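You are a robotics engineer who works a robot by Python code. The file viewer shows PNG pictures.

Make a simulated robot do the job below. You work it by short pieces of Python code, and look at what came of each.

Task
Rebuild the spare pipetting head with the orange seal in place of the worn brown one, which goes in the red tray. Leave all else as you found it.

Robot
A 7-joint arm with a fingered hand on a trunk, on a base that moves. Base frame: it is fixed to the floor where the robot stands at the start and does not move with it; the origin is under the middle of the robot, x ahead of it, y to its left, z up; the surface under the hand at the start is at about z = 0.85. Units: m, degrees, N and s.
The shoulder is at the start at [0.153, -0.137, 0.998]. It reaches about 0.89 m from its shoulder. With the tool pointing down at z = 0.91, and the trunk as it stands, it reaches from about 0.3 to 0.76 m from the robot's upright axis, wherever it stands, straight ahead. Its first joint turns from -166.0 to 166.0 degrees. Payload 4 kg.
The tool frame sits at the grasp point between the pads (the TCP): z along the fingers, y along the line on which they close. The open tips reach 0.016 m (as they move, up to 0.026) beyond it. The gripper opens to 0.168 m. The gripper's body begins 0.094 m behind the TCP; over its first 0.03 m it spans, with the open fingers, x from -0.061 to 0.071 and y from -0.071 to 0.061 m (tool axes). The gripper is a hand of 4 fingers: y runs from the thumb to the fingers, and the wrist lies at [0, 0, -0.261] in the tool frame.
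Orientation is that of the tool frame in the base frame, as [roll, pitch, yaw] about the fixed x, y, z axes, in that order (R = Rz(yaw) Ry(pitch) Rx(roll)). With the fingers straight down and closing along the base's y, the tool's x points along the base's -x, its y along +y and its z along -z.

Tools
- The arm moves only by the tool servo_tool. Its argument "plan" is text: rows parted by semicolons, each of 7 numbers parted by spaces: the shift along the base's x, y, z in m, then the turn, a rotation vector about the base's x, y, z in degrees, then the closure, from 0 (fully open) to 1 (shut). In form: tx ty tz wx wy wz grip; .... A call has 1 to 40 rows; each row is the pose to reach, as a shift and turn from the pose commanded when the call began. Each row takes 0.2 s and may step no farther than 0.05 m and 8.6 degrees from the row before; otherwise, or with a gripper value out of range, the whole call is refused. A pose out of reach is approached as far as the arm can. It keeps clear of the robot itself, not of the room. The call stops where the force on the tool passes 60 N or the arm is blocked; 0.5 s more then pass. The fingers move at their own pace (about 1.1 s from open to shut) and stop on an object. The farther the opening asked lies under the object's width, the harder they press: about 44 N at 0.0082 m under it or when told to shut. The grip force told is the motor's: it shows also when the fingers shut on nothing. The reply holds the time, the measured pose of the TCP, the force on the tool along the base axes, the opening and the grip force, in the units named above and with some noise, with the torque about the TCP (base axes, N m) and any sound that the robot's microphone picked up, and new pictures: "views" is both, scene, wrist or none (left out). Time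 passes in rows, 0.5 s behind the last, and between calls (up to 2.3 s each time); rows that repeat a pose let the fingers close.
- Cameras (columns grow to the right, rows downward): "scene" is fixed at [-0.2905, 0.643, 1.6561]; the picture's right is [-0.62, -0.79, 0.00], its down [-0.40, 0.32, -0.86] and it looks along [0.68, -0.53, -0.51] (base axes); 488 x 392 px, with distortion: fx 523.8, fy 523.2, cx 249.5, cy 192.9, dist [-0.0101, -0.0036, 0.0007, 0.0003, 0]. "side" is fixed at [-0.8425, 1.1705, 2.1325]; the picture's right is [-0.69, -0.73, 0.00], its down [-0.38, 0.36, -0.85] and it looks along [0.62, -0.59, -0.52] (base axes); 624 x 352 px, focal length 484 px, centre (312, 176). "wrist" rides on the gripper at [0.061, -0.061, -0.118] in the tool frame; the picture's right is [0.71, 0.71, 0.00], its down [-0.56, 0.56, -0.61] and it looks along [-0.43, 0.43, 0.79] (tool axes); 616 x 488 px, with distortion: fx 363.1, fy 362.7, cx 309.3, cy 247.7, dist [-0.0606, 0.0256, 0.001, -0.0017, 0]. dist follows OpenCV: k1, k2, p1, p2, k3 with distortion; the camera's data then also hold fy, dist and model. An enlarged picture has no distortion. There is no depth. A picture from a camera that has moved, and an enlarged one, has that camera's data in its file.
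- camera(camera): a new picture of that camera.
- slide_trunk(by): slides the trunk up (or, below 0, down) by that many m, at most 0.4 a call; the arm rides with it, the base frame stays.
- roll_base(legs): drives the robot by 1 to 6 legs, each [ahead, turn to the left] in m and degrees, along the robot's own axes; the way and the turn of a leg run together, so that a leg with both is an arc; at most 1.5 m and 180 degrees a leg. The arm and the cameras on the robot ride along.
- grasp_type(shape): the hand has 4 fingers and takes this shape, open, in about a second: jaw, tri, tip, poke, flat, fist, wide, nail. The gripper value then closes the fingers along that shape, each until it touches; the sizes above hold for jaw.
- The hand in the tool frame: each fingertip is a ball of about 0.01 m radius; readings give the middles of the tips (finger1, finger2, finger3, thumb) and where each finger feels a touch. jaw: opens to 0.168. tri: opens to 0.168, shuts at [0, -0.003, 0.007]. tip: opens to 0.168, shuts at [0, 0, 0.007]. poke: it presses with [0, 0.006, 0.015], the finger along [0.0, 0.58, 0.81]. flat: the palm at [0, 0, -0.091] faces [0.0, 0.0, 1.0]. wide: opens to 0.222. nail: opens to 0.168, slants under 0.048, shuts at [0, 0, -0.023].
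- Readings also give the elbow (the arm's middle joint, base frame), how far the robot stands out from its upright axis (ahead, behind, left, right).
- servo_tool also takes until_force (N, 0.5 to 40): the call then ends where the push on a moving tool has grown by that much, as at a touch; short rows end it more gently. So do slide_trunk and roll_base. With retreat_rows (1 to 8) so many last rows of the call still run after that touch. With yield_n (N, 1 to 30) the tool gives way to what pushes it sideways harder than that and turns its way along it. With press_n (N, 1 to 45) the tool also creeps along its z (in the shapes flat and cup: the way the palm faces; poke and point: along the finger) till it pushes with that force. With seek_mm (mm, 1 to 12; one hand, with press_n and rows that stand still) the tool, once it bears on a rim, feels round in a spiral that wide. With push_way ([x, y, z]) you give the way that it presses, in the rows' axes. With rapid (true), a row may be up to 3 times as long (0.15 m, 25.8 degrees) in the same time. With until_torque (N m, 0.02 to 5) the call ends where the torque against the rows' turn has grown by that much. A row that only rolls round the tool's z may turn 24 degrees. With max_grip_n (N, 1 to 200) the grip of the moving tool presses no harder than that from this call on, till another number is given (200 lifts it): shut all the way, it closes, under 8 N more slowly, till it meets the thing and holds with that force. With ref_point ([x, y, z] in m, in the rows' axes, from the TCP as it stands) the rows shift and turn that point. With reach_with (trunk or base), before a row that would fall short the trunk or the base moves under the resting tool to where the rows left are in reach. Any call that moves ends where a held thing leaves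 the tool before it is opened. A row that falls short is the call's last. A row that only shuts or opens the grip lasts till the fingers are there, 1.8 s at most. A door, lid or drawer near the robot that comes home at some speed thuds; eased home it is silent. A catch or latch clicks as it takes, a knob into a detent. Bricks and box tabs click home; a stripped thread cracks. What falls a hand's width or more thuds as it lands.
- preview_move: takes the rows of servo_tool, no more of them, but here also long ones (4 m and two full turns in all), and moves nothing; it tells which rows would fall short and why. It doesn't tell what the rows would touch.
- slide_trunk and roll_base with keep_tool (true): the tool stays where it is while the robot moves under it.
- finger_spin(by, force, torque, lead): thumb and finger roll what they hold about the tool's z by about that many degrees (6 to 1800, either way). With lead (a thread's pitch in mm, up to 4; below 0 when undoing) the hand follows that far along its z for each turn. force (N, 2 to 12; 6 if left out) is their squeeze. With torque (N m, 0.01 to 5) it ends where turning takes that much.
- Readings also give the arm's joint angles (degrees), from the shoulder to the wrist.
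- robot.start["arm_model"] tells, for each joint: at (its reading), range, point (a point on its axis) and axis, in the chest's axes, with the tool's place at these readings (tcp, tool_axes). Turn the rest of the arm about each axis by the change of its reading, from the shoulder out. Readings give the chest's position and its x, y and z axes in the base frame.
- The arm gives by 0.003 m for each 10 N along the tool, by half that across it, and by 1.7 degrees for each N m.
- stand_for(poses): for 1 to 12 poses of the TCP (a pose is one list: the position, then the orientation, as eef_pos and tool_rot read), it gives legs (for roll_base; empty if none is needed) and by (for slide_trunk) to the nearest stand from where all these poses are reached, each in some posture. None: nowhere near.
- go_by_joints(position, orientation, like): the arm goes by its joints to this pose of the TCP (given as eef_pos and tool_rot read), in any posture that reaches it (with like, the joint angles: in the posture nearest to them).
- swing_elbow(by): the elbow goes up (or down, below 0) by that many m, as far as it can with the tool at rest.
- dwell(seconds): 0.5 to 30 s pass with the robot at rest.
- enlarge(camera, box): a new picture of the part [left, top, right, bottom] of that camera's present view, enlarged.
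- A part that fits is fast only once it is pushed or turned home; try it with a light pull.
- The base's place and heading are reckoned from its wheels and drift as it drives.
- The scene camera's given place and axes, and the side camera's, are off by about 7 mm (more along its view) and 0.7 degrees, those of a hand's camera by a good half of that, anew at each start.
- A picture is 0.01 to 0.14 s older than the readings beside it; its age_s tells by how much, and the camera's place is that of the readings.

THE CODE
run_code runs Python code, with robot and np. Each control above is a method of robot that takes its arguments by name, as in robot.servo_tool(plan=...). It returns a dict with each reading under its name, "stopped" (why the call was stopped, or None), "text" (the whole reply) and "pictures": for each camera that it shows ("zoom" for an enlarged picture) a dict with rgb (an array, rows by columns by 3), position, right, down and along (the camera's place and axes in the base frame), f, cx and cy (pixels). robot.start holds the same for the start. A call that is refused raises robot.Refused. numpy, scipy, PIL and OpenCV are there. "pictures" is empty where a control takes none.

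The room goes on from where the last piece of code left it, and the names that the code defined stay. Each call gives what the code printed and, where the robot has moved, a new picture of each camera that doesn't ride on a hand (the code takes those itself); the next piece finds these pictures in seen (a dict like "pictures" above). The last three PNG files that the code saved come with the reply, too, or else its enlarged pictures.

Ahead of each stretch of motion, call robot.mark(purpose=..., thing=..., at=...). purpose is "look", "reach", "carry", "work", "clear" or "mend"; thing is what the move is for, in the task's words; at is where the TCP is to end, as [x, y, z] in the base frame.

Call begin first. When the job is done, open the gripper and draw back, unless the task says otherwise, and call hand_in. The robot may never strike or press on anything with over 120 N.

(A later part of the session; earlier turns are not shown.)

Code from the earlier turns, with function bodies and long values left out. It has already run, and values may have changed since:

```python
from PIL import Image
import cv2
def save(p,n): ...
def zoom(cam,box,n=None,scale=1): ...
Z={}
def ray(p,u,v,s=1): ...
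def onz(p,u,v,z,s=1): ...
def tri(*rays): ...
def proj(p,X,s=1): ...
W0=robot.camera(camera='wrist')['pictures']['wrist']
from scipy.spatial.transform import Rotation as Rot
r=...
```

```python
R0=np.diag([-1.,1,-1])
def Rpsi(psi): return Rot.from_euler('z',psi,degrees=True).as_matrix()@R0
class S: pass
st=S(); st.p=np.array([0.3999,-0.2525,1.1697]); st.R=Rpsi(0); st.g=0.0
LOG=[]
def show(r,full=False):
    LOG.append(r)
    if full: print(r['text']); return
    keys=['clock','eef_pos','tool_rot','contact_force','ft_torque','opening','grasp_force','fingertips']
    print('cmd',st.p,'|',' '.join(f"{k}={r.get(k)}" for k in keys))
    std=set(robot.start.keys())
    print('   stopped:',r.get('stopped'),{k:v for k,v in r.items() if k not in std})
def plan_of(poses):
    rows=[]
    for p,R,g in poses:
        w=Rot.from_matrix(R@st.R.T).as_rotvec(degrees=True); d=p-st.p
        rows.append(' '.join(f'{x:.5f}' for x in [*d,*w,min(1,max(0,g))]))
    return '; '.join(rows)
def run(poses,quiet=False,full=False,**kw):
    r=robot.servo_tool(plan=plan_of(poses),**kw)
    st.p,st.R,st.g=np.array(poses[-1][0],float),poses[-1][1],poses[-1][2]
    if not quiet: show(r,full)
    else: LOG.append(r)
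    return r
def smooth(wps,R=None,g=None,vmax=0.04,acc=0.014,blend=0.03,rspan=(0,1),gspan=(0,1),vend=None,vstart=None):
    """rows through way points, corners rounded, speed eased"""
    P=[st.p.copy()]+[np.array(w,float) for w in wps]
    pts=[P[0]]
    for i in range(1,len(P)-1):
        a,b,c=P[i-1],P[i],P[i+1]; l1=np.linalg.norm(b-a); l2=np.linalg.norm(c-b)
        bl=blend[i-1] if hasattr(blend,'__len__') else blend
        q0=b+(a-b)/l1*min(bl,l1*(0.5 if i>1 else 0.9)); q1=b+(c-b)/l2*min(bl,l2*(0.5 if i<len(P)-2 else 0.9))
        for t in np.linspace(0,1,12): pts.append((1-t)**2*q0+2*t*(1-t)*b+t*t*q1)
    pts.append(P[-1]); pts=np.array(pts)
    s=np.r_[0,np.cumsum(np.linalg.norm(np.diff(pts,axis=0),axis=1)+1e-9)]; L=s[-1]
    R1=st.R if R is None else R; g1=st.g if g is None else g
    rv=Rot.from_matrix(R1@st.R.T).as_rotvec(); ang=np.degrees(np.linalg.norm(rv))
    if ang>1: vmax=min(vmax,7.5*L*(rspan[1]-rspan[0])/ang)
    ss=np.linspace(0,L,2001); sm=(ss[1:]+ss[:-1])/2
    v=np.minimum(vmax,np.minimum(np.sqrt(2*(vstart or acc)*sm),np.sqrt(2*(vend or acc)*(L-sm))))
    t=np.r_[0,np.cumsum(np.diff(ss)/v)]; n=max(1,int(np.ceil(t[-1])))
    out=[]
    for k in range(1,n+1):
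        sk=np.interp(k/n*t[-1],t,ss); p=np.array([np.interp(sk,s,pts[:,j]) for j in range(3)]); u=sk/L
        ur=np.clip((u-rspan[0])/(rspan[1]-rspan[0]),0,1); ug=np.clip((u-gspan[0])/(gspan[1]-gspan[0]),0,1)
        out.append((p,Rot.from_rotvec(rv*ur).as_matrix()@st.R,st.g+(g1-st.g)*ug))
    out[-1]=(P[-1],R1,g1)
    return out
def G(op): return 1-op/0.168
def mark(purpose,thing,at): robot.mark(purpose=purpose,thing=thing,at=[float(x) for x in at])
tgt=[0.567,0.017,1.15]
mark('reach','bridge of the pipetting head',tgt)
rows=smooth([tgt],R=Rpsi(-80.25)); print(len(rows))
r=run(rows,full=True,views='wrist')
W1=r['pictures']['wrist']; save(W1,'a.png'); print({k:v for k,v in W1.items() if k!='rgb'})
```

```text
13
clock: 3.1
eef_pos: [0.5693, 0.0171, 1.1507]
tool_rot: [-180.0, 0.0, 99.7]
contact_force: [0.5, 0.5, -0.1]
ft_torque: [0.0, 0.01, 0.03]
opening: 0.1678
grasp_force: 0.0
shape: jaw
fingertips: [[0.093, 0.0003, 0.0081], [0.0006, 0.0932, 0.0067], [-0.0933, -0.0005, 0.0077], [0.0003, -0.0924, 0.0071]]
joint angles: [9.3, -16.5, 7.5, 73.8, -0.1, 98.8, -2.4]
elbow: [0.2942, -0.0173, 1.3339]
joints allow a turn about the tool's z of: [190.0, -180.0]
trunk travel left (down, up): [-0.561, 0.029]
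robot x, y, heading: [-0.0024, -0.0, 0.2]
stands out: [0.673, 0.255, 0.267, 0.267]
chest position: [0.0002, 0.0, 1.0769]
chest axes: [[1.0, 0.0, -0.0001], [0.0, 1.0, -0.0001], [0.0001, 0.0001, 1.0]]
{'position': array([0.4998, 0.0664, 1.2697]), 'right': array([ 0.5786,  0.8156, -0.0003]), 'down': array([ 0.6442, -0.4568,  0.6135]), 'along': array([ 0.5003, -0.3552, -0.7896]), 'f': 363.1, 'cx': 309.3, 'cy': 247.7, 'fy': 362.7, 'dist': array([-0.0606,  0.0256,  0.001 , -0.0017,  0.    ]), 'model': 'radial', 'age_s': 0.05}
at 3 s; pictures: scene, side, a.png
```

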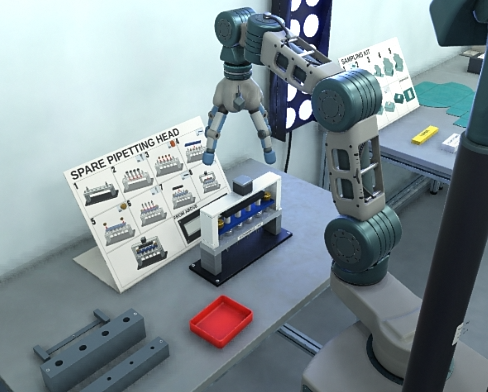

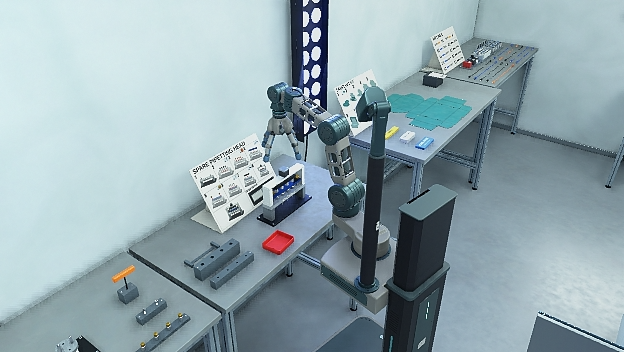

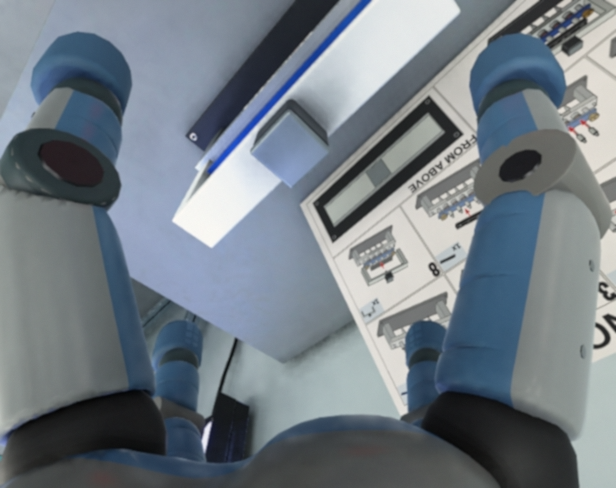

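```python
for i in range(3):
    p=robot.camera(camera='wrist')['pictures']['wrist']; print(p['position'],p['along'],p['right'],p['age_s'])
W1=p
Z['w2']=zoom('wrist',[160,70,400,260],'a.png',2)
Z['w3']=zoom('wrist',[280,0,520,250],'b.png',2)
Z['h2']=zoom('scene',[185,110,300,205],'c.png',2)
print(robot.preview_move(plan="0 0 0 0 0 0 0")['text'])
```

```text
[0.4998 0.0664 1.2697] [ 0.5003 -0.3552 -0.7896] [ 0.5786  0.8156 -0.0003] 0.05
[0.4998 0.0664 1.2697] [ 0.5003 -0.3552 -0.7896] [ 0.5786  0.8156 -0.0003] 0.05
[0.4998 0.0664 1.2697] [ 0.5003 -0.3552 -0.7896] [ 0.5786  0.8156 -0.0003] 0.05
every row is in reach
fingertips at the last pose, as now bent (base frame): [[0.551, 0.109, 1.143], [0.659, 0.033, 1.143], [0.583, -0.075, 1.143], [0.475, 0.001, 1.143]]
at 3 s; pictures: scene, side, a.png, b.png, c.png
```

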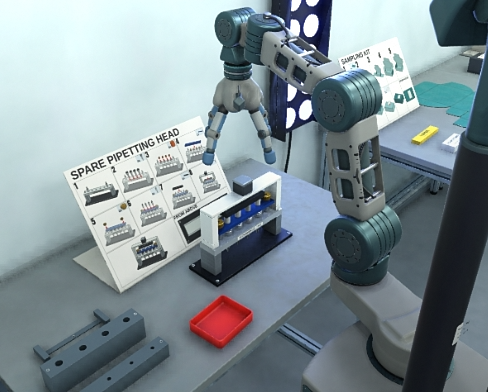

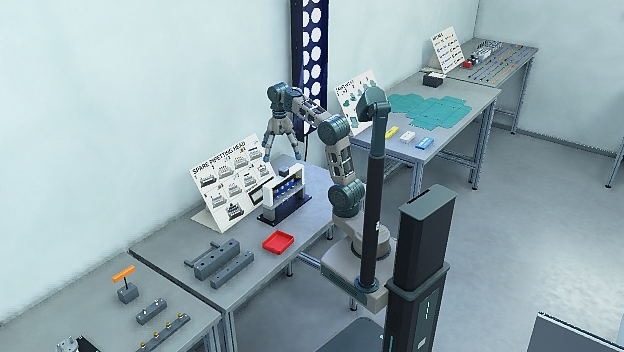

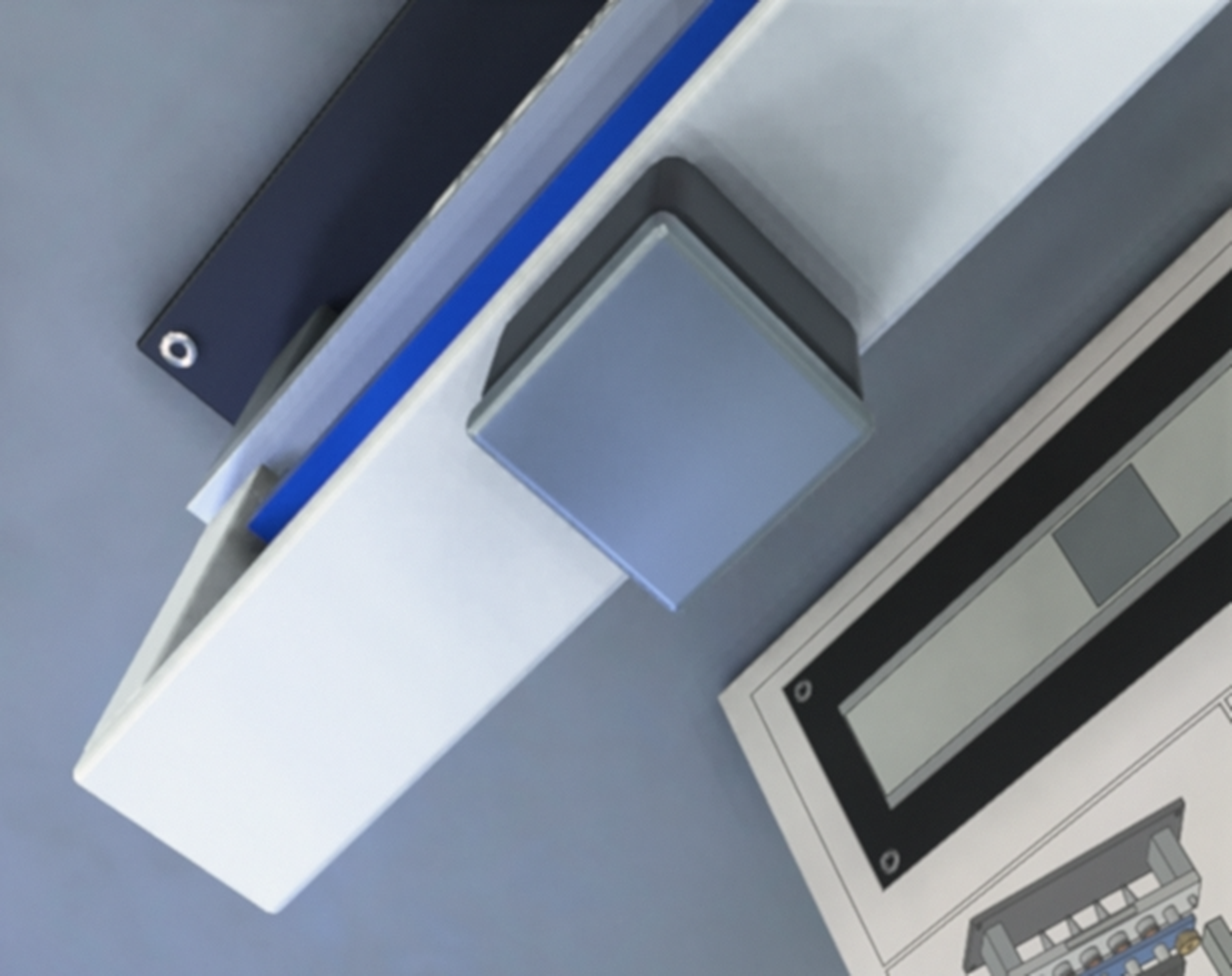

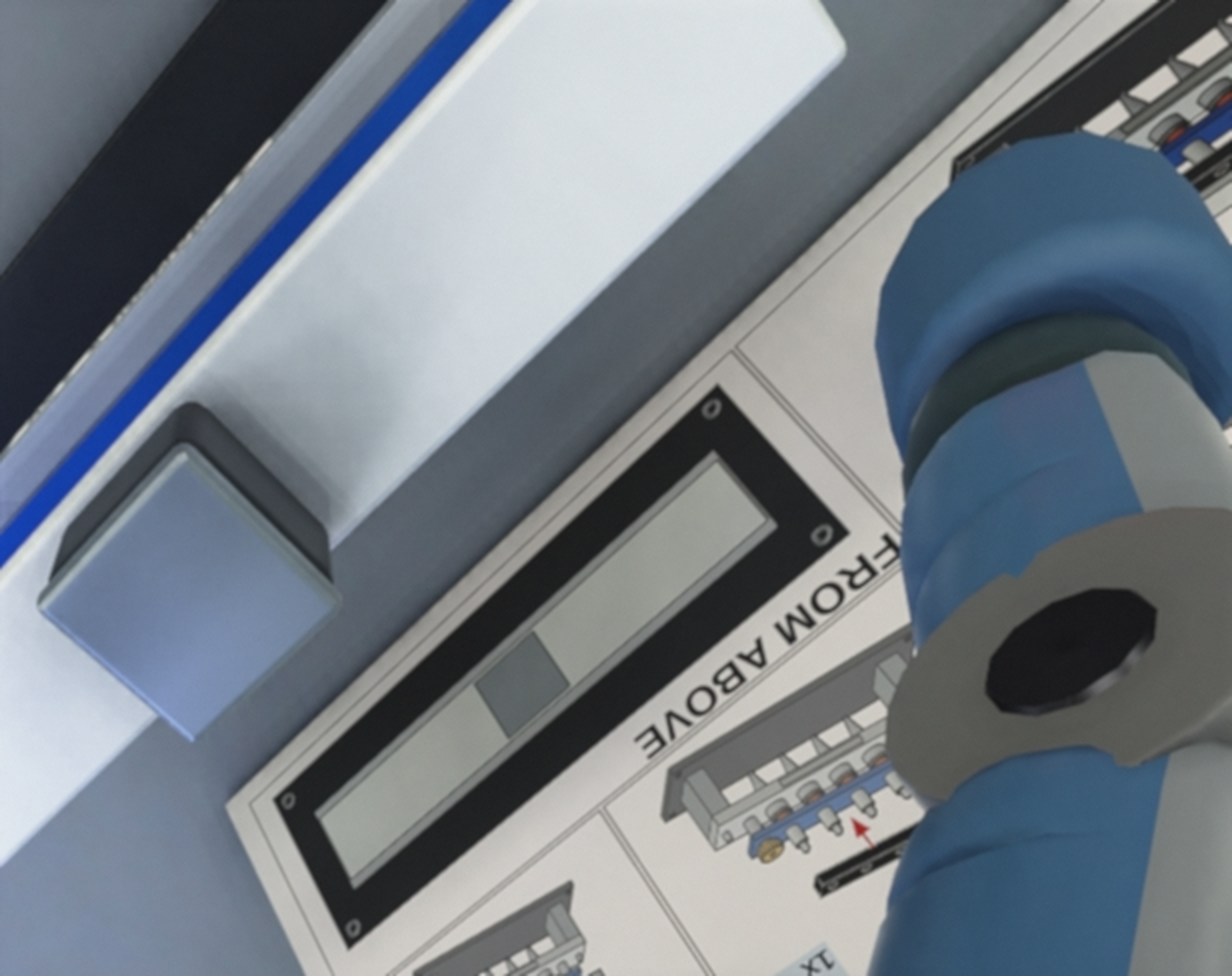

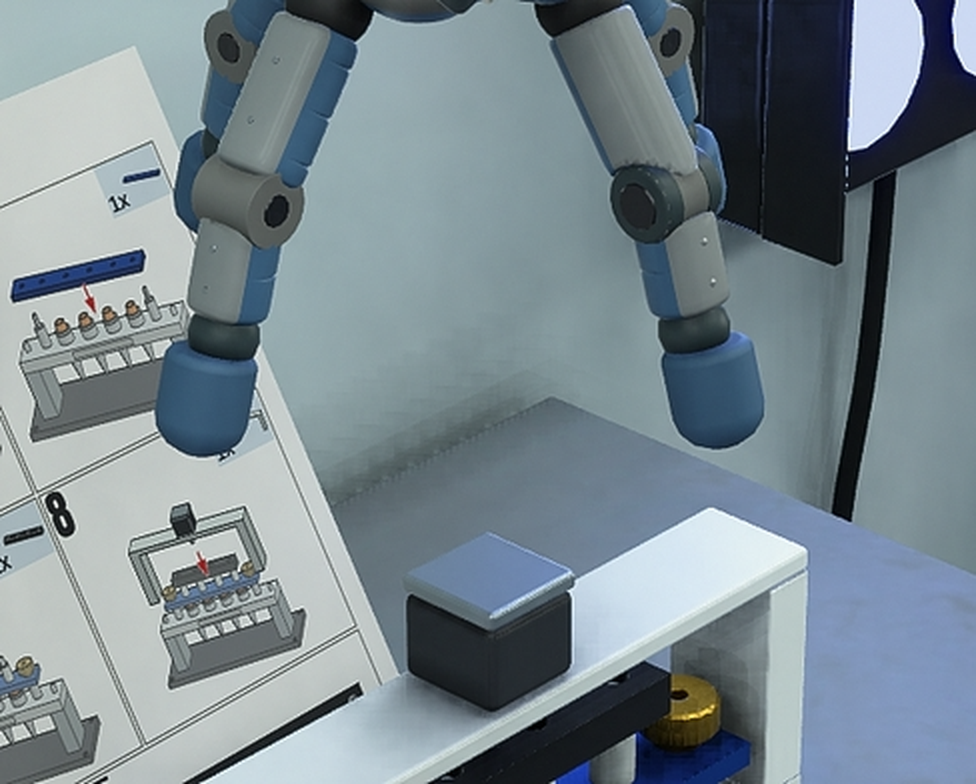

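```python
from scipy.optimize import least_squares
def camR(p):
    M=np.stack([p['right'],p['down'],p['along']],1); U,_,Vt=np.linalg.svd(M); return U@Vt
OBS=[]  # (camname, viewid, picture, name, u, v, scale, sigma px)
def ob(cam,view,p,d,s=2,sig=2.0):
    for n,uv in d.items(): OBS.append((cam,view,p,n,uv[0],uv[1],s,uv[2] if len(uv)>2 else sig))
ob('wrist',0,Z['w1'],{'scr+-':(987,451,1),'scr--':(387,102,1),'scr-+':(245,274,1),'deck--':(378,308),'brg--':(360,571,4),'brg-+':(276,660,3),'mot--':(700,850,4),'mot-+':(614,912,4),'mot++':(715,957,3),'mot+-':(805,893,4),'nut-0':(437,542,1),'blue--':(433,450,3),'cardBR':(188,407),'cs_rb':(230,477,1),'cs_rt':(178,624,1)})
ob('wrist',1,Z['w2'],{'scr--':(177,349,1),'deck--':(188,509),'brg--':(74,776,4),'brg-+':(274,914,4),'mot+-':(663,222,5),'mot--':(468,432,5),'mot-+':(675,612,4),'mot++':(873,427,5),'blue--':(250,526,3),'cardBR':(719,696),'cs_rb':(802,690,1),'cs_rt':(890,860,1)})
ob('wrist',1,Z['w3'],{'brg++':(848,47,4),'cs_lb':(711,408,1),'cs_lt':(822,535,1)})
ob('scene',None,Z['s3'],{'scr++':(102,511,1),'scr+-':(292,631,1),'scr--':(847,255,1),'deck+-':(270,398),'deck--':(796,66),'deck++':(153,330),'cs_lb':(67,324,1)})
ob('scene',None,Z['s2'],{'mot+-':(284,238,4),'mot++':(154,178,4),'mot-+':(277,112,3),'mot--':(404,176,4),'brg-+':(603,76,3),'brg--':(745,139,3),'nut-0':(558,351,1),'deck--':(752,525),'blue--':(660,421),'cs_rt':(80,360,2)})
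ob('scene',None,Z['s1'],{'brg++':(126,172,3),'brg+-':(271,248,3),'nut+0':(347,322,2),'blue+-':(360,458,3),'deck+-':(301,671)})
ob('side',None,Z['d2'],{'scr++':(240,545,1),'scr+-':(368,605,1),'scr--':(688,365,1),'deck+-':(350,462),'deck--':(650,248),'brg-+':(580,70,3),'brg--':(638,94,3),'brg++':(272,270,3),'brg+-':(333,299,3),'mot-+':(458,96,3),'cs_lb':(201,436,1),'cs_lt':(154,342,1),'cs_rt':(364,198,1),'seal':(1003,261,1.5)})
ob('scene',None,Z['s4'],{'seal':(386,295,1.5)})
Z['w0seal']=None
ob('wrist',0,W0,{'seal':(208.5,95.5,0.8)},s=1)
HM0={'scr':(0.134,0.042,0.858),'deck':(0.12,0.024,0.935),'brg':(0.117,0.019,1.03),'mot':(0.017,0.017,1.06),'blue':(0.09,0.017,0.97),'nut':(0.08,0,0.99)}
def corr(p,cam,view,x):
    R=camR(p); c=x[cam]; pos=np.array(p['position'])+R@c[:3]; R=R@Rot.from_rotvec(c[3:],degrees=True).as_matrix()
    if cam=='wrist' and ('v',view) in x:
        v=x[('v',view)]; pos=pos+v[:3]; R=Rot.from_rotvec(v[3:],degrees=True).as_matrix()@R
    q=dict(p); q.update(position=pos,right=R[:,0],down=R[:,1],along=R[:,2]); return q
def hpt(x,a,n,z):
    h=x['head']; t=np.radians(h[2]); return np.array([h[0]-a*np.sin(t)+n*np.cos(t),h[1]+a*np.cos(t)+n*np.sin(t),z])
SG={'+':1,'-':-1,'0':0}
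def point(x,n):
    if n[:-2] in HM0 and n[-1] in SG and n[-2] in SG:
        m=x['m_'+n[:-2]]; return hpt(x,SG[n[-2]]*m[0],SG[n[-1]]*m[1],m[2])
    return x['p_'+n]
EXTRA=[]
def BA(verbose=True,x_init=None):
    x={'wrist':np.zeros(6),'scene':np.zeros(6),'side':np.zeros(6),'head':np.array([0.57,0.02,9.75])}
    for k,v in HM0.items(): x['m_'+k]=np.array(v,float)
    for o in OBS:
        if o[0]=='wrist': x[('v',o[1])]=np.zeros(6)
        n=o[3]
        if not(n[:-2] in HM0 and n[-1] in SG and n[-2] in SG) and 'p_'+n not in x:
            rs=[ray(q[2],q[4],q[5],q[6]) for q in OBS if q[3]==n]
            x['p_'+n]=tri(*rs)[0] if len(rs)>1 else rs[0][0]+rs[0][1]*0.3
    if x_init:
        for k in x:
            if k in x_init: x[k]=x_init[k].copy()
    keys=list(x); sz=np.cumsum([0]+[len(x[k]) for k in keys])
    un=lambda v:{k:v[sz[i]:sz[i+1]] for i,k in enumerate(keys)}
    def res(v):
        x=un(v); out=[]; cache={}
        for cam,view,p,n,u,vv,s,sig in OBS:
            if id(p) not in cache: cache[id(p)]=corr(p,cam,view,x)
            out+=list((proj(cache[id(p)],point(x,n),s)[0]-[u,vv])/sig)
        out+=list(x['wrist']/np.r_[[0.003]*3,[0.35]*3])
        for c in('scene','side'): out+=list(x[c]/np.r_[0.006,0.006,0.012,[0.6]*3])
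        for k in x:
            if isinstance(k,tuple): out+=list(x[k]/np.r_[[0.0007]*3,[0.06]*3])
        for k,v0 in HM0.items(): out+=list((x['m_'+k]-v0)/0.05)
        out.append((x['p_cardBR'][2]-0.852)/0.004)
        for f in EXTRA: out+=list(np.atleast_1d(f(x)))
        return np.array(out)
    sol=least_squares(res,np.concatenate([x[k] for k in keys]),loss='soft_l1',f_scale=2,x_scale='jac')
    x=un(sol.x); sd=un(np.sqrt(np.diag(np.linalg.pinv(sol.jac.T@sol.jac))))
    if verbose:
        print('cost',sol.cost,len(sol.fun))
        for k in keys: print(k,x[k],'+-',sd[k][:3])
        for i,o in enumerate(OBS):
            e=sol.fun[2*i:2*i+2]
            if np.abs(e).max()>2.5: print('  outlier',o[0],o[1],o[3],e*o[7])
    return x
X=BA()
```

```text
cost 19.93622542897524 185
wrist [ 0.0011 -0.0056 -0.0013  0.3295  0.1251 -0.1637] +- [0.0013 0.0019 0.0023]
scene [-0.0052 -0.0048 -0.0057 -0.2503 -0.3029 -0.6023] +- [0.0037 0.0034 0.0059]
side [-0.0007 -0.0006  0.0088  0.1198  0.0224 -0.0216] +- [0.005  0.0048 0.0095]
head [ 0.5605  0.0111 10.1121] +- [0.0011 0.0013 0.1699]
m_scr [0.1318 0.0418 0.8601] +- [0.0006 0.0002 0.0029]
m_deck [0.1215 0.0244 0.9328] +- [0.0006 0.0003 0.0027]
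m_brg [0.1202 0.0192 1.0256] +- [0.0006 0.0003 0.0026]
m_mot [0.0173 0.0171 1.0597] +- [0.0002 0.0002 0.0026]
m_blue [0.0974 0.0173 0.9667] +- [0.0006 0.0004 0.0027]
m_nut [ 0.0841 -0.      0.9827] +- [0.0004 0.05   0.0026]
('v', 0) [-0.0001 -0.0001 -0.0004 -0.0327 -0.0007  0.0293] +- [0.0007 0.0007 0.0006]
p_cardBR [ 0.6906 -0.0816  0.8531] +- [0.0013 0.0012 0.0029]
p_cs_rb [ 0.6933 -0.0573  0.8697] +- [0.0011 0.0011 0.003 ]
p_cs_rt [ 0.7203 -0.0515  0.917 ] +- [0.0012 0.0012 0.0028]
('v', 1) [ 0.      0.0001  0.0003  0.0111 -0.0243 -0.023 ] +- [0.0007 0.0007 0.0006]
p_cs_lb [0.6577 0.1113 0.8687] +- [0.0014 0.0016 0.0029]
p_cs_lt [0.6847 0.117  0.9166] +- [0.0014 0.0016 0.0029]
p_seal [ 0.4936 -0.3192  0.8628] +- [0.0013 0.0014 0.003 ]
at 3 s; pictures: none, as the robot has not moved
```

```python
def overlay(p,items,n,s=2):
    im=cv2.resize(p['rgb'],None,fx=s,fy=s,interpolation=cv2.INTER_CUBIC).copy()
    for pts,col,closed in items:
        uv=proj(p,np.array(pts),s)
        if len(uv)==1: cv2.drawMarker(im,tuple(int(round(c)) for c in uv[0]),col,cv2.MARKER_CROSS,12,1)
        else: cv2.polylines(im,[np.round(uv*16).astype(np.int32)],closed,col,1,cv2.LINE_AA,4)
    Image.fromarray(im).save(n)
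def ball(p,c,r):
    d=c-p['position']; D=np.linalg.norm(d); d=d/D; a=np.cross(d,[0.3,0.5,0.8]); a/=np.linalg.norm(a); b=np.cross(d,a)
    rr=r*np.sqrt(1-r*r/D/D); cc=c-d*r*r/D
    return [cc+rr*(np.cos(t)*a+np.sin(t)*b) for t in np.linspace(0,2*np.pi,40)]
def circ(c,r): return [np.array(c)+r*np.array([np.cos(t),np.sin(t),0]) for t in np.linspace(0,2*np.pi,40)]
OFF=np.array([0.061,-0.061,-0.118])
tcp=W1['position']-st.R@OFF
tips=[tcp+st.R@np.array(t) for t in LOG[-1]['fingertips']]
q=corr(W1,'wrist',None,X)
overlay(q,[(ball(q,t,0.0105),(255,0,0),True) for t in tips],'a.png')
overlay(W1,[(ball(q,t,0.0105),(0,255,0),True) for t in tips],'b.png')
q=corr(Z['h2'],'scene',None,X)
overlay(q,[(ball(q,t,0.0105),(255,0,0),True) for t in tips],'c.png')
```

```text
at 3 s; pictures: a.png, b.png, c.png
```

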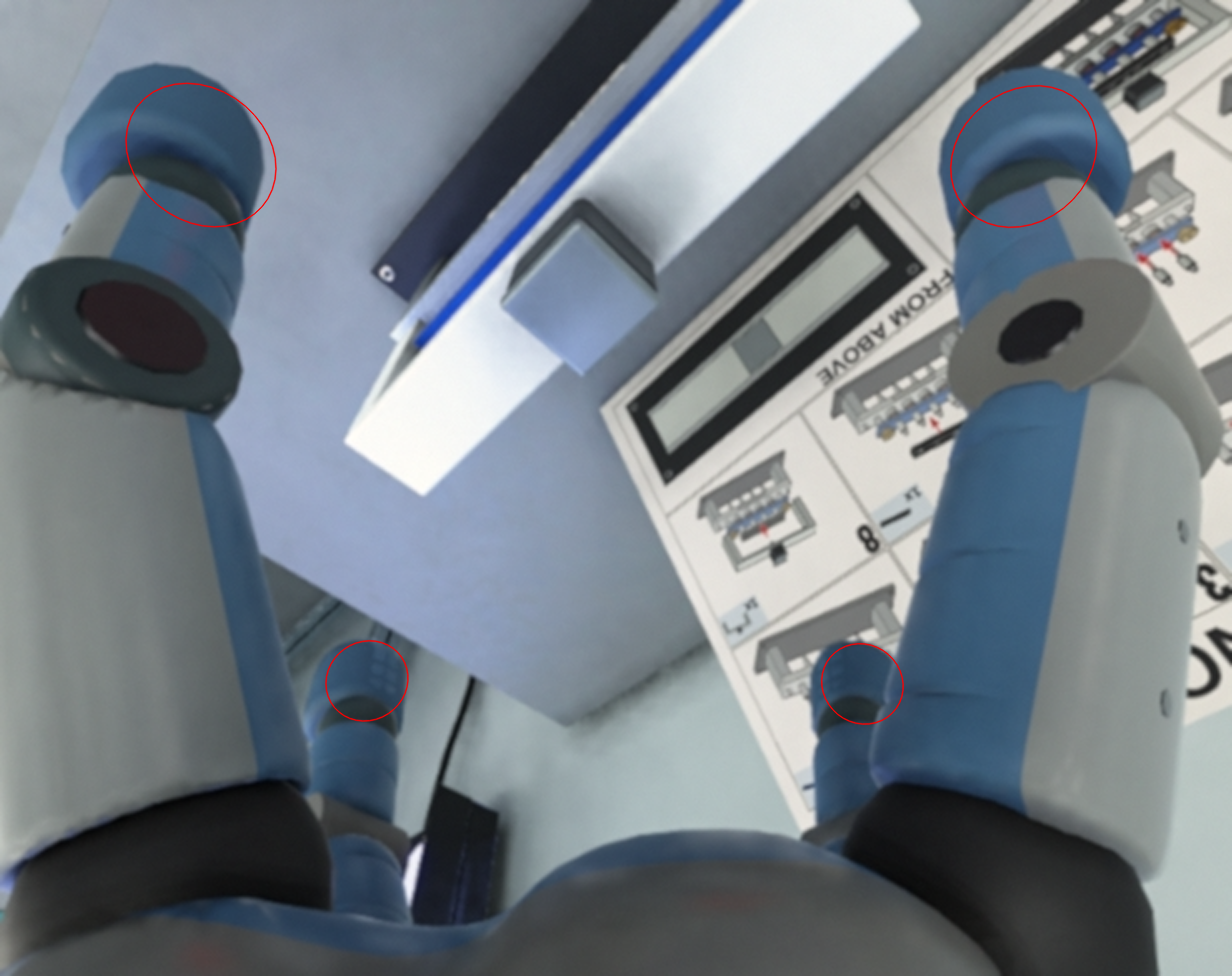

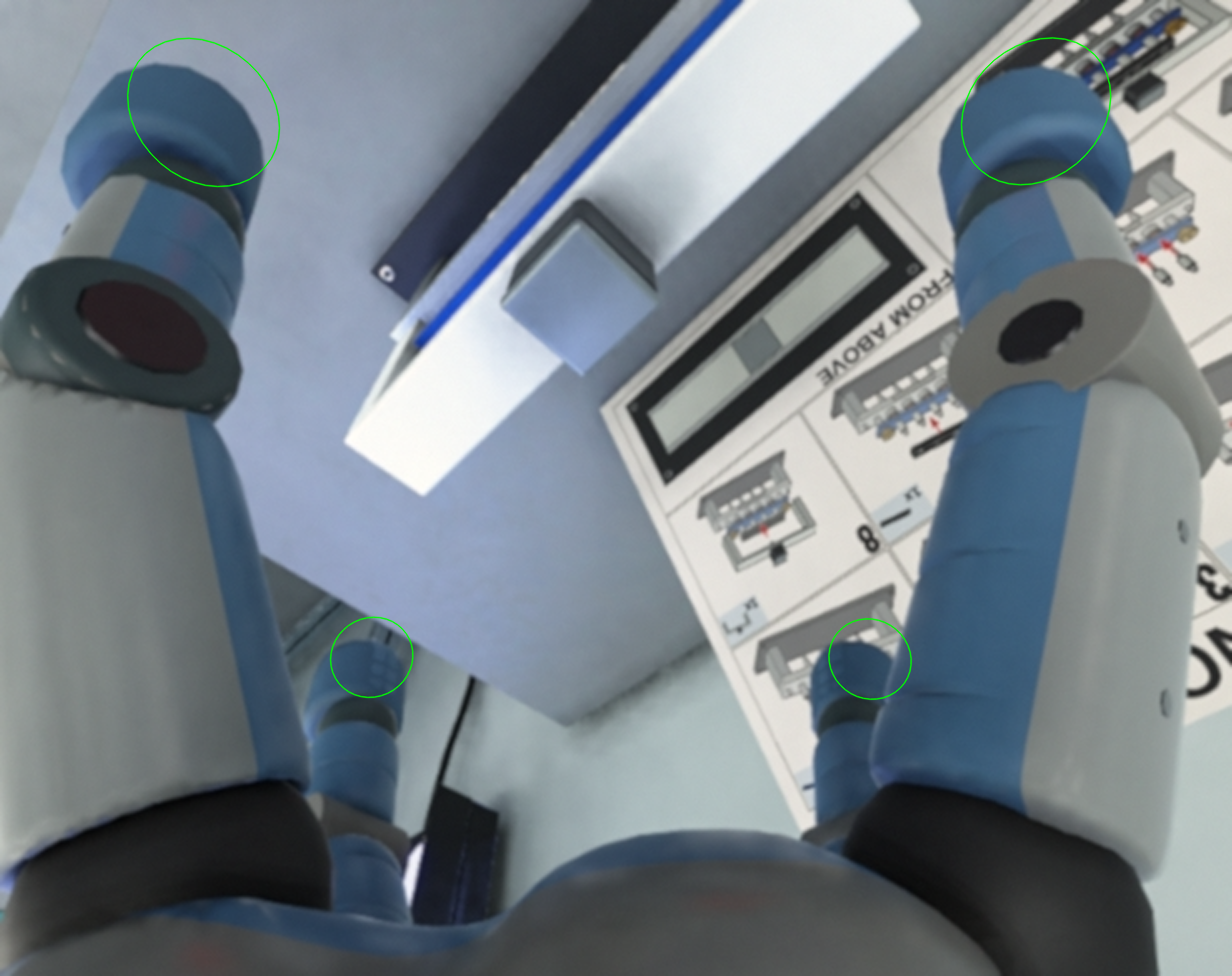

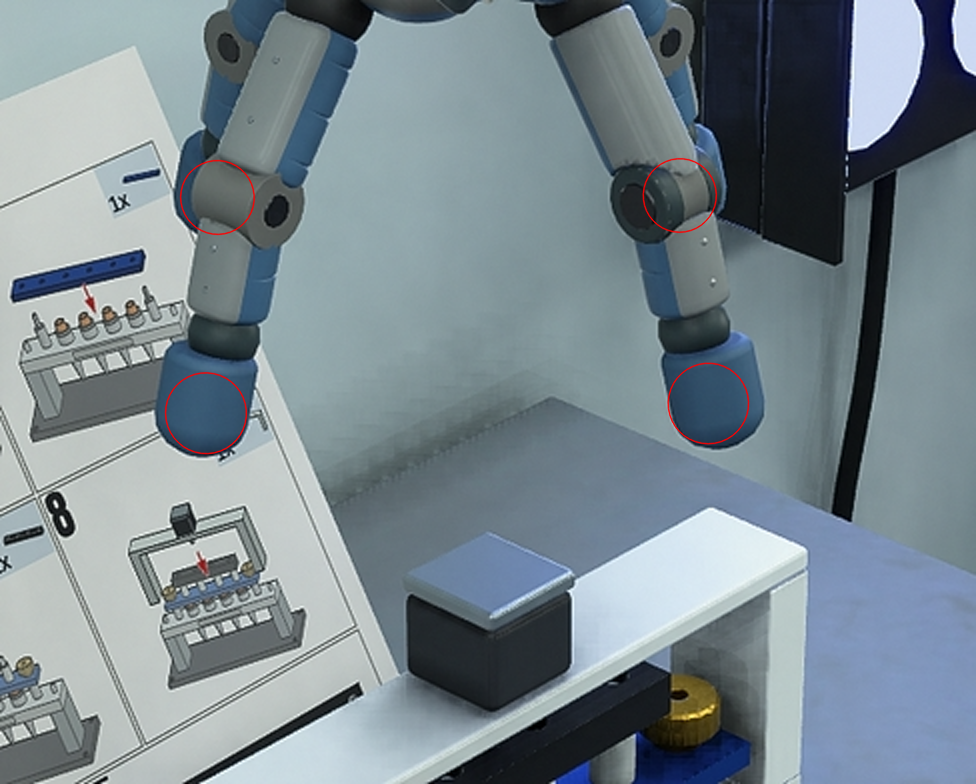

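```python
RCT=np.stack([R0.T@np.array(W0[k]) for k in('right','down','along')],1)  # approx camera axes in the tool frame
Rtc=np.array([[0.7071,0.7071,0],[-0.5577,0.5577,-0.6145],[-0.4347,0.4347,0.7887]]).T
U,_,Vt=np.linalg.svd(Rtc); Rtc=U@Vt; print(Rtc,RCT)
def toolcam(p,x=None):
    q=dict(p); q.update(position=OFF.copy(),right=Rtc[:,0],down=Rtc[:,1],along=Rtc[:,2])
    return corr(q,'wrist',None,x if x is not None else X)
def sym(x):
    q=toolcam(W1,x); out=[]
    for a,b in [((264,165),(939,165)),((404,690),(811,690)),((163,64),(1036,68)),((358,641),(855,642))]:
        A=onz(q,*a,0.003,2); B=onz(q,*b,0.003,2); Bm=np.array([-B[1],-B[0]])
        out+=list((A[:2]-Bm)/0.0015)
    return out
EXTRA[:]=[sym]
X=BA()
PSI=-90+X['head'][2]; RH=Rpsi(PSI)
err=np.array([0.0025,-0.0002,0.001])
tgt=hpt(X,0,0,1.085)-err
mark('reach','bridge of the pipetting head',hpt(X,0,0,1.055))
r=run(smooth([tgt],R=RH,g=G(0.065)),views='wrist')
W2=r['pictures']['wrist']; save(W2,'a.png'); print(W2['position']-st.R@OFF)
Z['w4']=zoom('wrist',[150,60,470,320],'b.png',2)
Z['h3']=zoom('scene',[195,130,300,215],'c.png',2)
```

```text
[[ 0.7071 -0.5577 -0.4346]
 [ 0.7071  0.5577  0.4346]
 [ 0.     -0.6147  0.7888]] [[ 0.7062 -0.5583 -0.4355]
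 [ 0.708   0.5569  0.4341]
 [ 0.0002 -0.6149  0.7886]]
cost 20.690876589036954 193
wrist [ 0.0025 -0.0059 -0.0016  0.3228  0.0747 -0.108 ] +- [0.0005 0.0019 0.0023]
scene [-0.0071 -0.0043 -0.0085 -0.2595 -0.2582 -0.5672] +- [0.0031 0.0033 0.0052]
side [-0.002  -0.0002  0.0038  0.1082  0.0417  0.02  ] +- [0.0049 0.0047 0.0083]
head [ 0.5606  0.0122 10.0452] +- [0.0011 0.0008 0.1418]
m_scr [0.1321 0.0419 0.8592] +- [0.0005 0.0002 0.0028]
m_deck [0.1217 0.0244 0.9321] +- [0.0005 0.0003 0.0027]
m_brg [0.1204 0.0193 1.0252] +- [0.0005 0.0003 0.0026]
m_mot [0.0173 0.0171 1.0593] +- [0.0002 0.0002 0.0025]
m_blue [0.0976 0.0173 0.9662] +- [0.0005 0.0004 0.0026]
m_nut [ 0.0842 -0.      0.9821] +- [0.0004 0.05   0.0026]
('v', 0) [ 0.0002 -0.0001 -0.0003 -0.0334 -0.0113  0.0231] +- [0.0006 0.0007 0.0006]
p_cardBR [ 0.6908 -0.0808  0.8524] +- [0.0012 0.001  0.0029]
p_cs_rb [ 0.6936 -0.0566  0.869 ] +- [0.0011 0.0009 0.0029]
p_cs_rt [ 0.7207 -0.0507  0.9163] +- [0.0011 0.0009 0.0028]
('v', 1) [-0.0003  0.0001  0.0003  0.0135 -0.0174 -0.0253] +- [0.0007 0.0007 0.0006]
p_cs_lb [0.6582 0.1124 0.8678] +- [0.0012 0.0012 0.0028]
p_cs_lt [0.6853 0.1181 0.9159] +- [0.0013 0.0013 0.0029]
p_seal [ 0.4932 -0.3187  0.8619] +- [0.0013 0.0013 0.0029]
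cmd [0.5581 0.0124 1.084 ] | clock=4.6 eef_pos=[0.5593, 0.0138, 1.083] tool_rot=[179.9, 0.0, 99.7] contact_force=[0.1, 0.9, 0.2] ft_torque=[0.0, 0.02, -0.01] opening=0.0859 grasp_force=0.1 fingertips=[[0.0556, 0.0003, 0.0071], [0.0, 0.0552, 0.0076], [-0.0554, 0.0002, 0.0072], [-0.0008, -0.0503, 0.0069]]
   stopped: None {"joints allow a turn about the tool's z of": [190.0, -240.0]}
[0.5593 0.0127 1.0843]
at 5 s; pictures: scene, side, a.png, b.png, c.png
```

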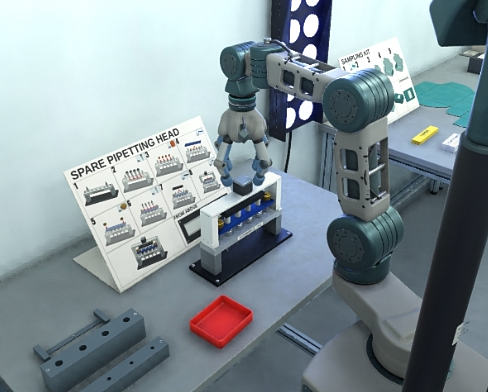

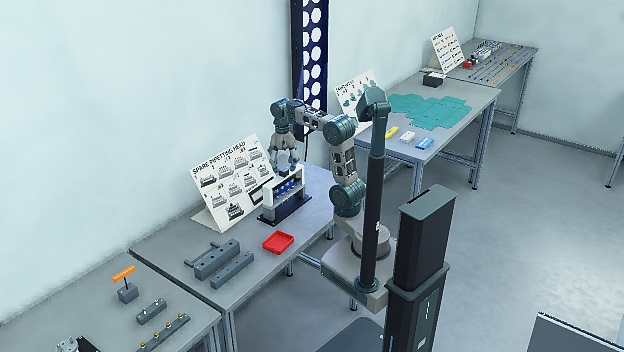

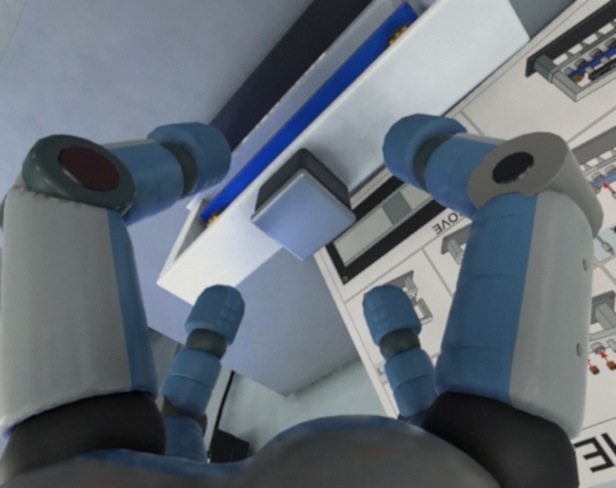

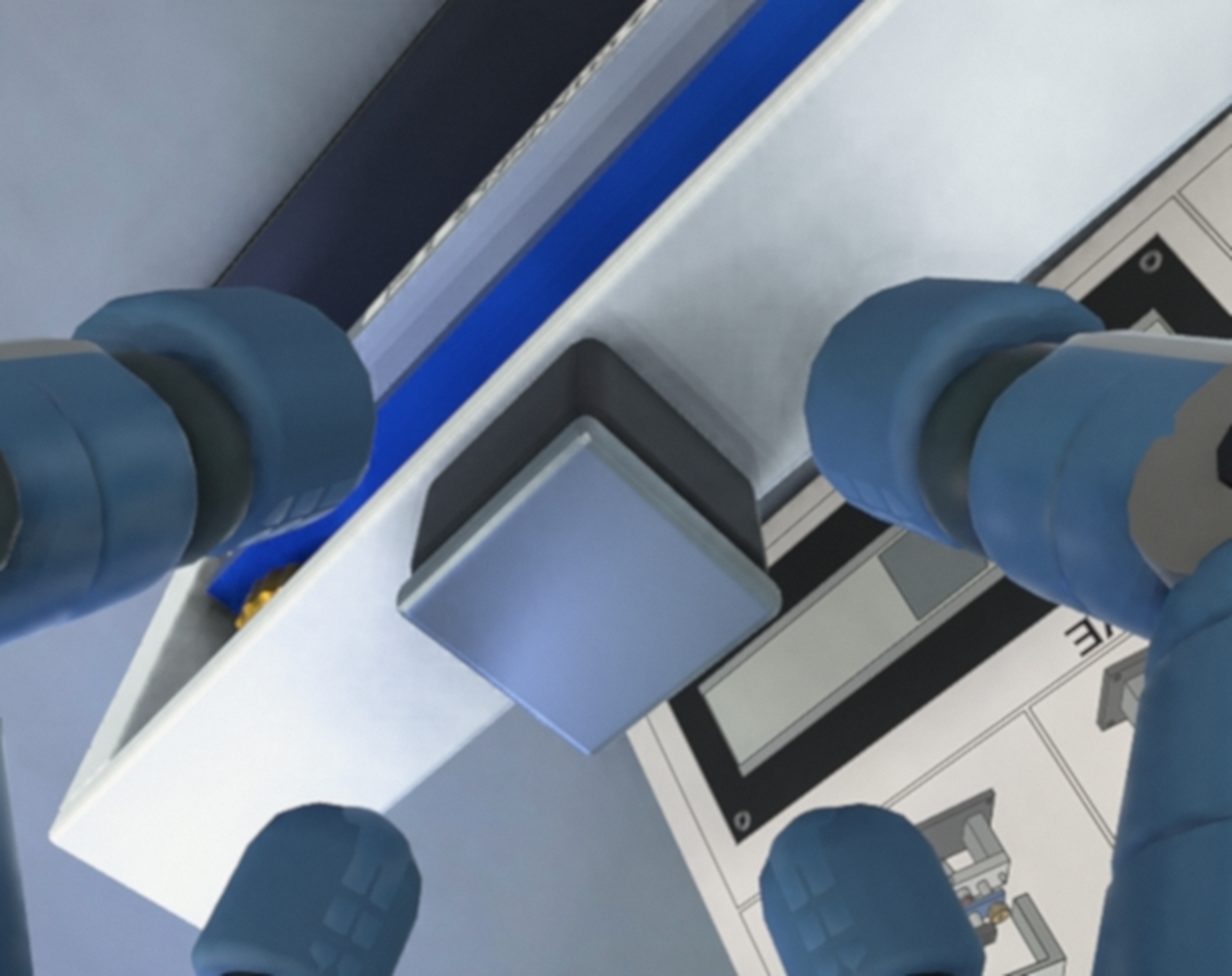

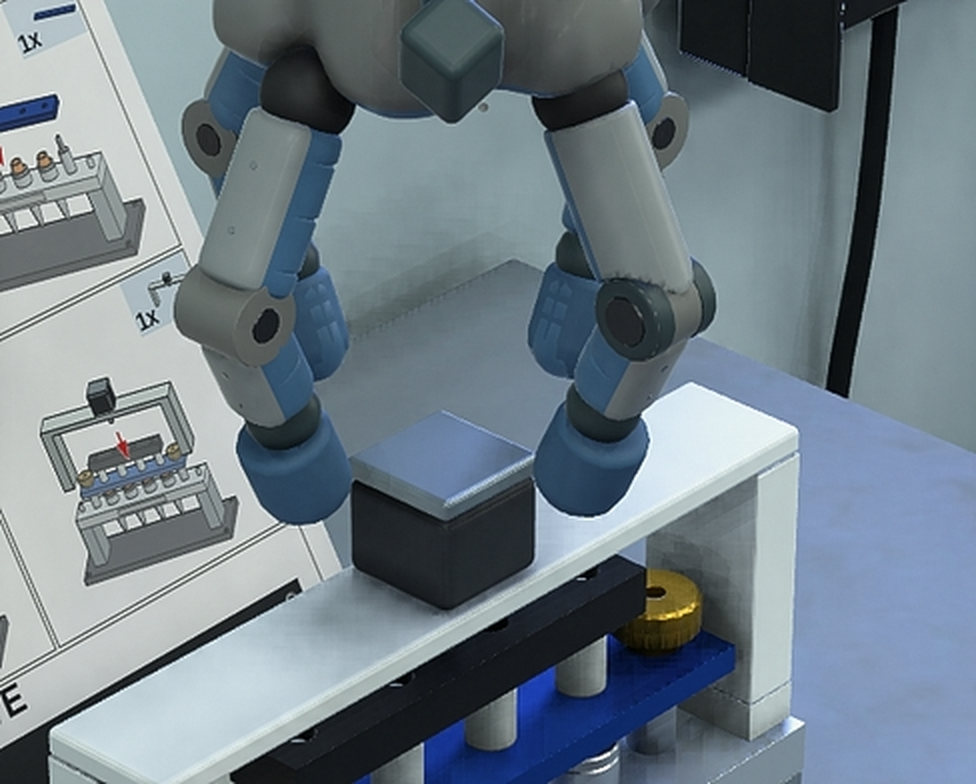

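```python
ob('wrist',2,Z['w4'],{'brg--':(48,836,4),'mot+-':(589,430,5),'mot--':(398,608,5),'mot-+':(590,756,4),'mot++':(781,606,5),'blue--':(207,592,3),'cs_rb':(742,820,1),'cs_lb':(1150,261,1)})
X=BA(x_init=X)
p=robot.camera(camera='wrist')['pictures']['wrist']; print(p['position']-st.R@OFF,p['right'],W2['right'])
q=corr(p,'wrist',2,X); tcp=p['position']-st.R@OFF
tips=[tcp+st.R@np.array(t) for t in LOG[-1]['fingertips']]
overlay(q,[(ball(q,t,0.0105),(255,0,0),True) for t in tips],'a.png')
```

```text
cost 452.9886321031271 215
wrist [ 0.0026 -0.0055 -0.0015  0.3982  0.0699 -0.1239] +- [0.0005 0.0018 0.0022]
scene [-0.0059 -0.0049 -0.0078 -0.2961 -0.2939 -0.6166] +- [0.0031 0.0033 0.0051]
side [-0.0011 -0.0007  0.0054  0.0927  0.0255 -0.031 ] +- [0.0048 0.0047 0.0082]
head [ 0.5601  0.012  10.0923] +- [0.001  0.0008 0.1402]
m_scr [0.132  0.0419 0.8593] +- [0.0005 0.0002 0.0027]
m_deck [0.1216 0.0244 0.9321] +- [0.0005 0.0003 0.0026]
m_brg [0.1203 0.0194 1.0251] +- [0.0005 0.0002 0.0025]
m_mot [0.0173 0.0171 1.0593] +- [0.0002 0.0002 0.0025]
m_blue [0.0975 0.0175 0.9662] +- [0.0005 0.0003 0.0026]
m_nut [ 0.0841 -0.      0.9821] +- [0.0004 0.05   0.0026]
('v', 0) [ 0.     -0.0001 -0.0003 -0.0246 -0.0217  0.0346] +- [0.0006 0.0007 0.0006]
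p_cardBR [ 0.6904 -0.0808  0.8523] +- [0.0011 0.0009 0.0028]
p_cs_rb [ 0.6936 -0.0564  0.8689] +- [0.001  0.0008 0.0029]
p_cs_rt [ 0.7202 -0.0507  0.9161] +- [0.001  0.0009 0.0027]
('v', 1) [-0.0009 -0.0001  0.0001 -0.0023 -0.0384  0.0161] +- [0.0006 0.0005 0.0005]
p_cs_lb [0.6572 0.1123 0.8678] +- [0.0011 0.0011 0.0028]
p_cs_lt [0.6846 0.1181 0.9159] +- [0.0012 0.0012 0.0028]
p_seal [ 0.493  -0.3187  0.862 ] +- [0.0012 0.0012 0.0029]
('v', 2) [ 0.0007  0.0002  0.0002  0.0292  0.029  -0.0516] +- [0.0006 0.0005 0.0006]
  outlier wrist 0 blue-- [ 0.2768 -7.6278]
  outlier wrist 2 cs_rb [ -70.3389 -145.406 ]
[0.5593 0.0126 1.0845] [ 0.5777  0.8162 -0.0003] [ 0.5776  0.8164 -0.0004]
at 5 s; pictures: a.png
```

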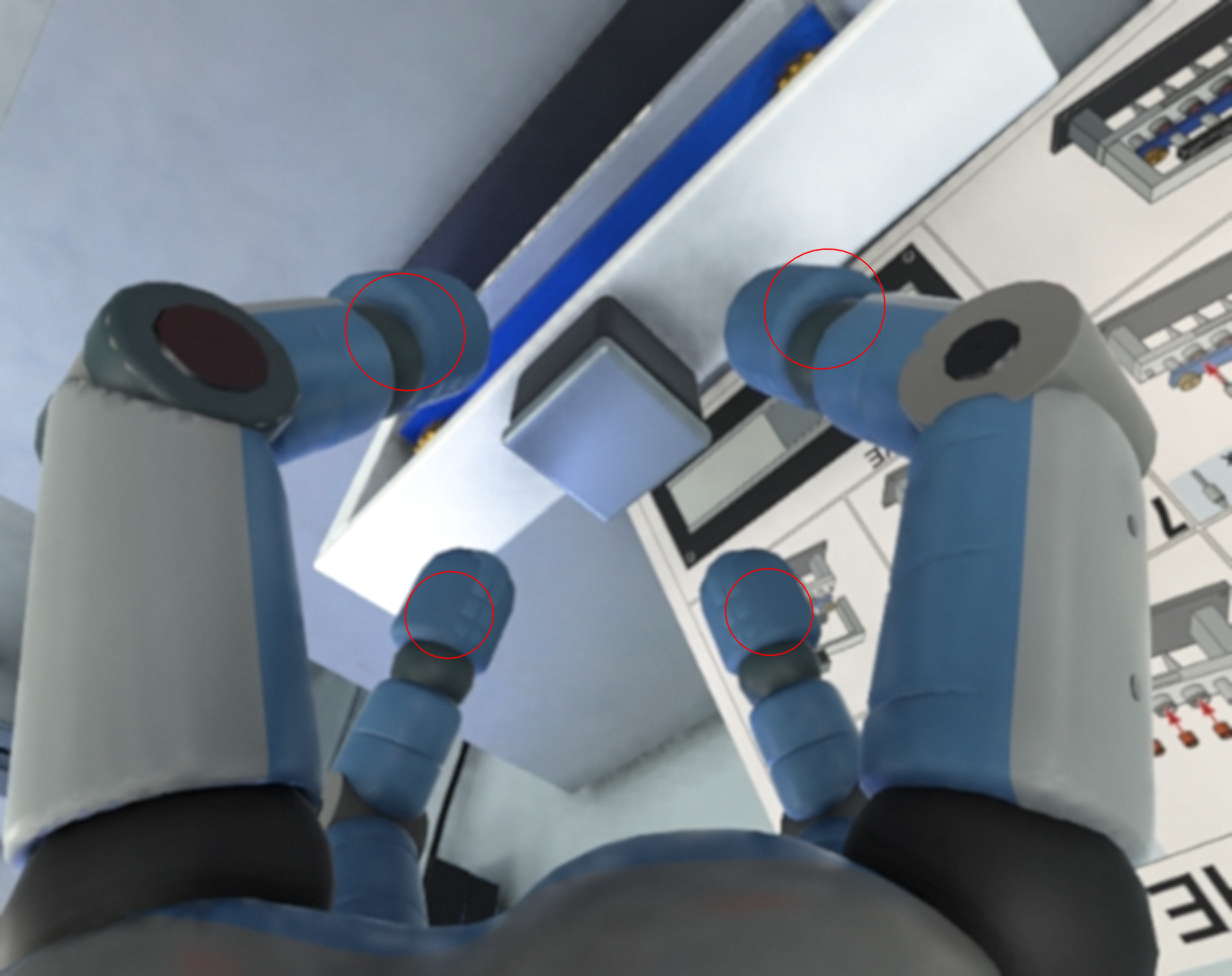

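```python
for i,o in enumerate(OBS):
    if o[1]==2 and o[3]=='cs_rb': OBS[i]=o[:3]+('cs_rt',)+o[4:]
X=BA(verbose=False,x_init=X); print(X['head'],X['wrist'],X[('v',2)],X['m_mot'],X['m_brg'])
tgt=np.array([0.5582,0.0118,1.0495])
rows=smooth([tgt],g=G(0.05),vmax=0.02,acc=0.008)
rows+=[(tgt,st.R,1.0)]
r=run(rows,full=True,views='wrist',max_grip_n=25)
save(r['pictures']['wrist'],'a.png'); print(r['pictures']['wrist']['position']-st.R@OFF)
zoom('scene',[195,140,300,225],'c.png',2);
```

```text
[ 0.56    0.0121 10.0695] [ 0.0024 -0.0059 -0.0017  0.3261  0.1177 -0.1286] [ 0.0007  0.0002  0.0003  0.0053 -0.0409  0.0117] [0.0173 0.0171 1.0594] [0.1204 0.0193 1.0252]
clock: 7.6
eef_pos: [0.5581, 0.0125, 1.0489]
tool_rot: [179.9, 0.0, 99.7]
contact_force: [-0.1, -0.2, 0.6]
ft_torque: [0.01, -0.05, 0.0]
opening: 0.0341
grasp_force: 17.4
shape: jaw
fingertips: [[0.0249, -0.0002, 0.0058], [-0.0008, 0.0253, 0.0059], [-0.0244, -0.0005, 0.0059], [-0.0002, -0.0241, 0.0065]]
touch: [[0.0183, 0.0002, 0.0068], [-0.0003, 0.018, 0.0058], [-0.0173, -0.0003, 0.0055], [-0.0006, -0.018, 0.0058]]
joint angles: [11.7, -19.4, 3.4, 99.3, -0.1, 77.3, -1.9]
elbow: [0.2739, -0.0278, 1.3396]
joints allow a turn about the tool's z of: [190.0, -180.0]
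trunk travel left (down, up): [-0.561, 0.029]
robot x, y, heading: [-0.0024, -0.0, 0.2]
stands out: [0.633, 0.255, 0.267, 0.267]
chest position: [0.0004, -0.0001, 1.0769]
chest axes: [[1.0, 0.0, -0.0002], [0.0, 1.0, 0.0], [0.0002, 0.0, 1.0]]
[0.5588 0.0127 1.049 ]
at 8 s; pictures: scene, side, a.png, c.png
```

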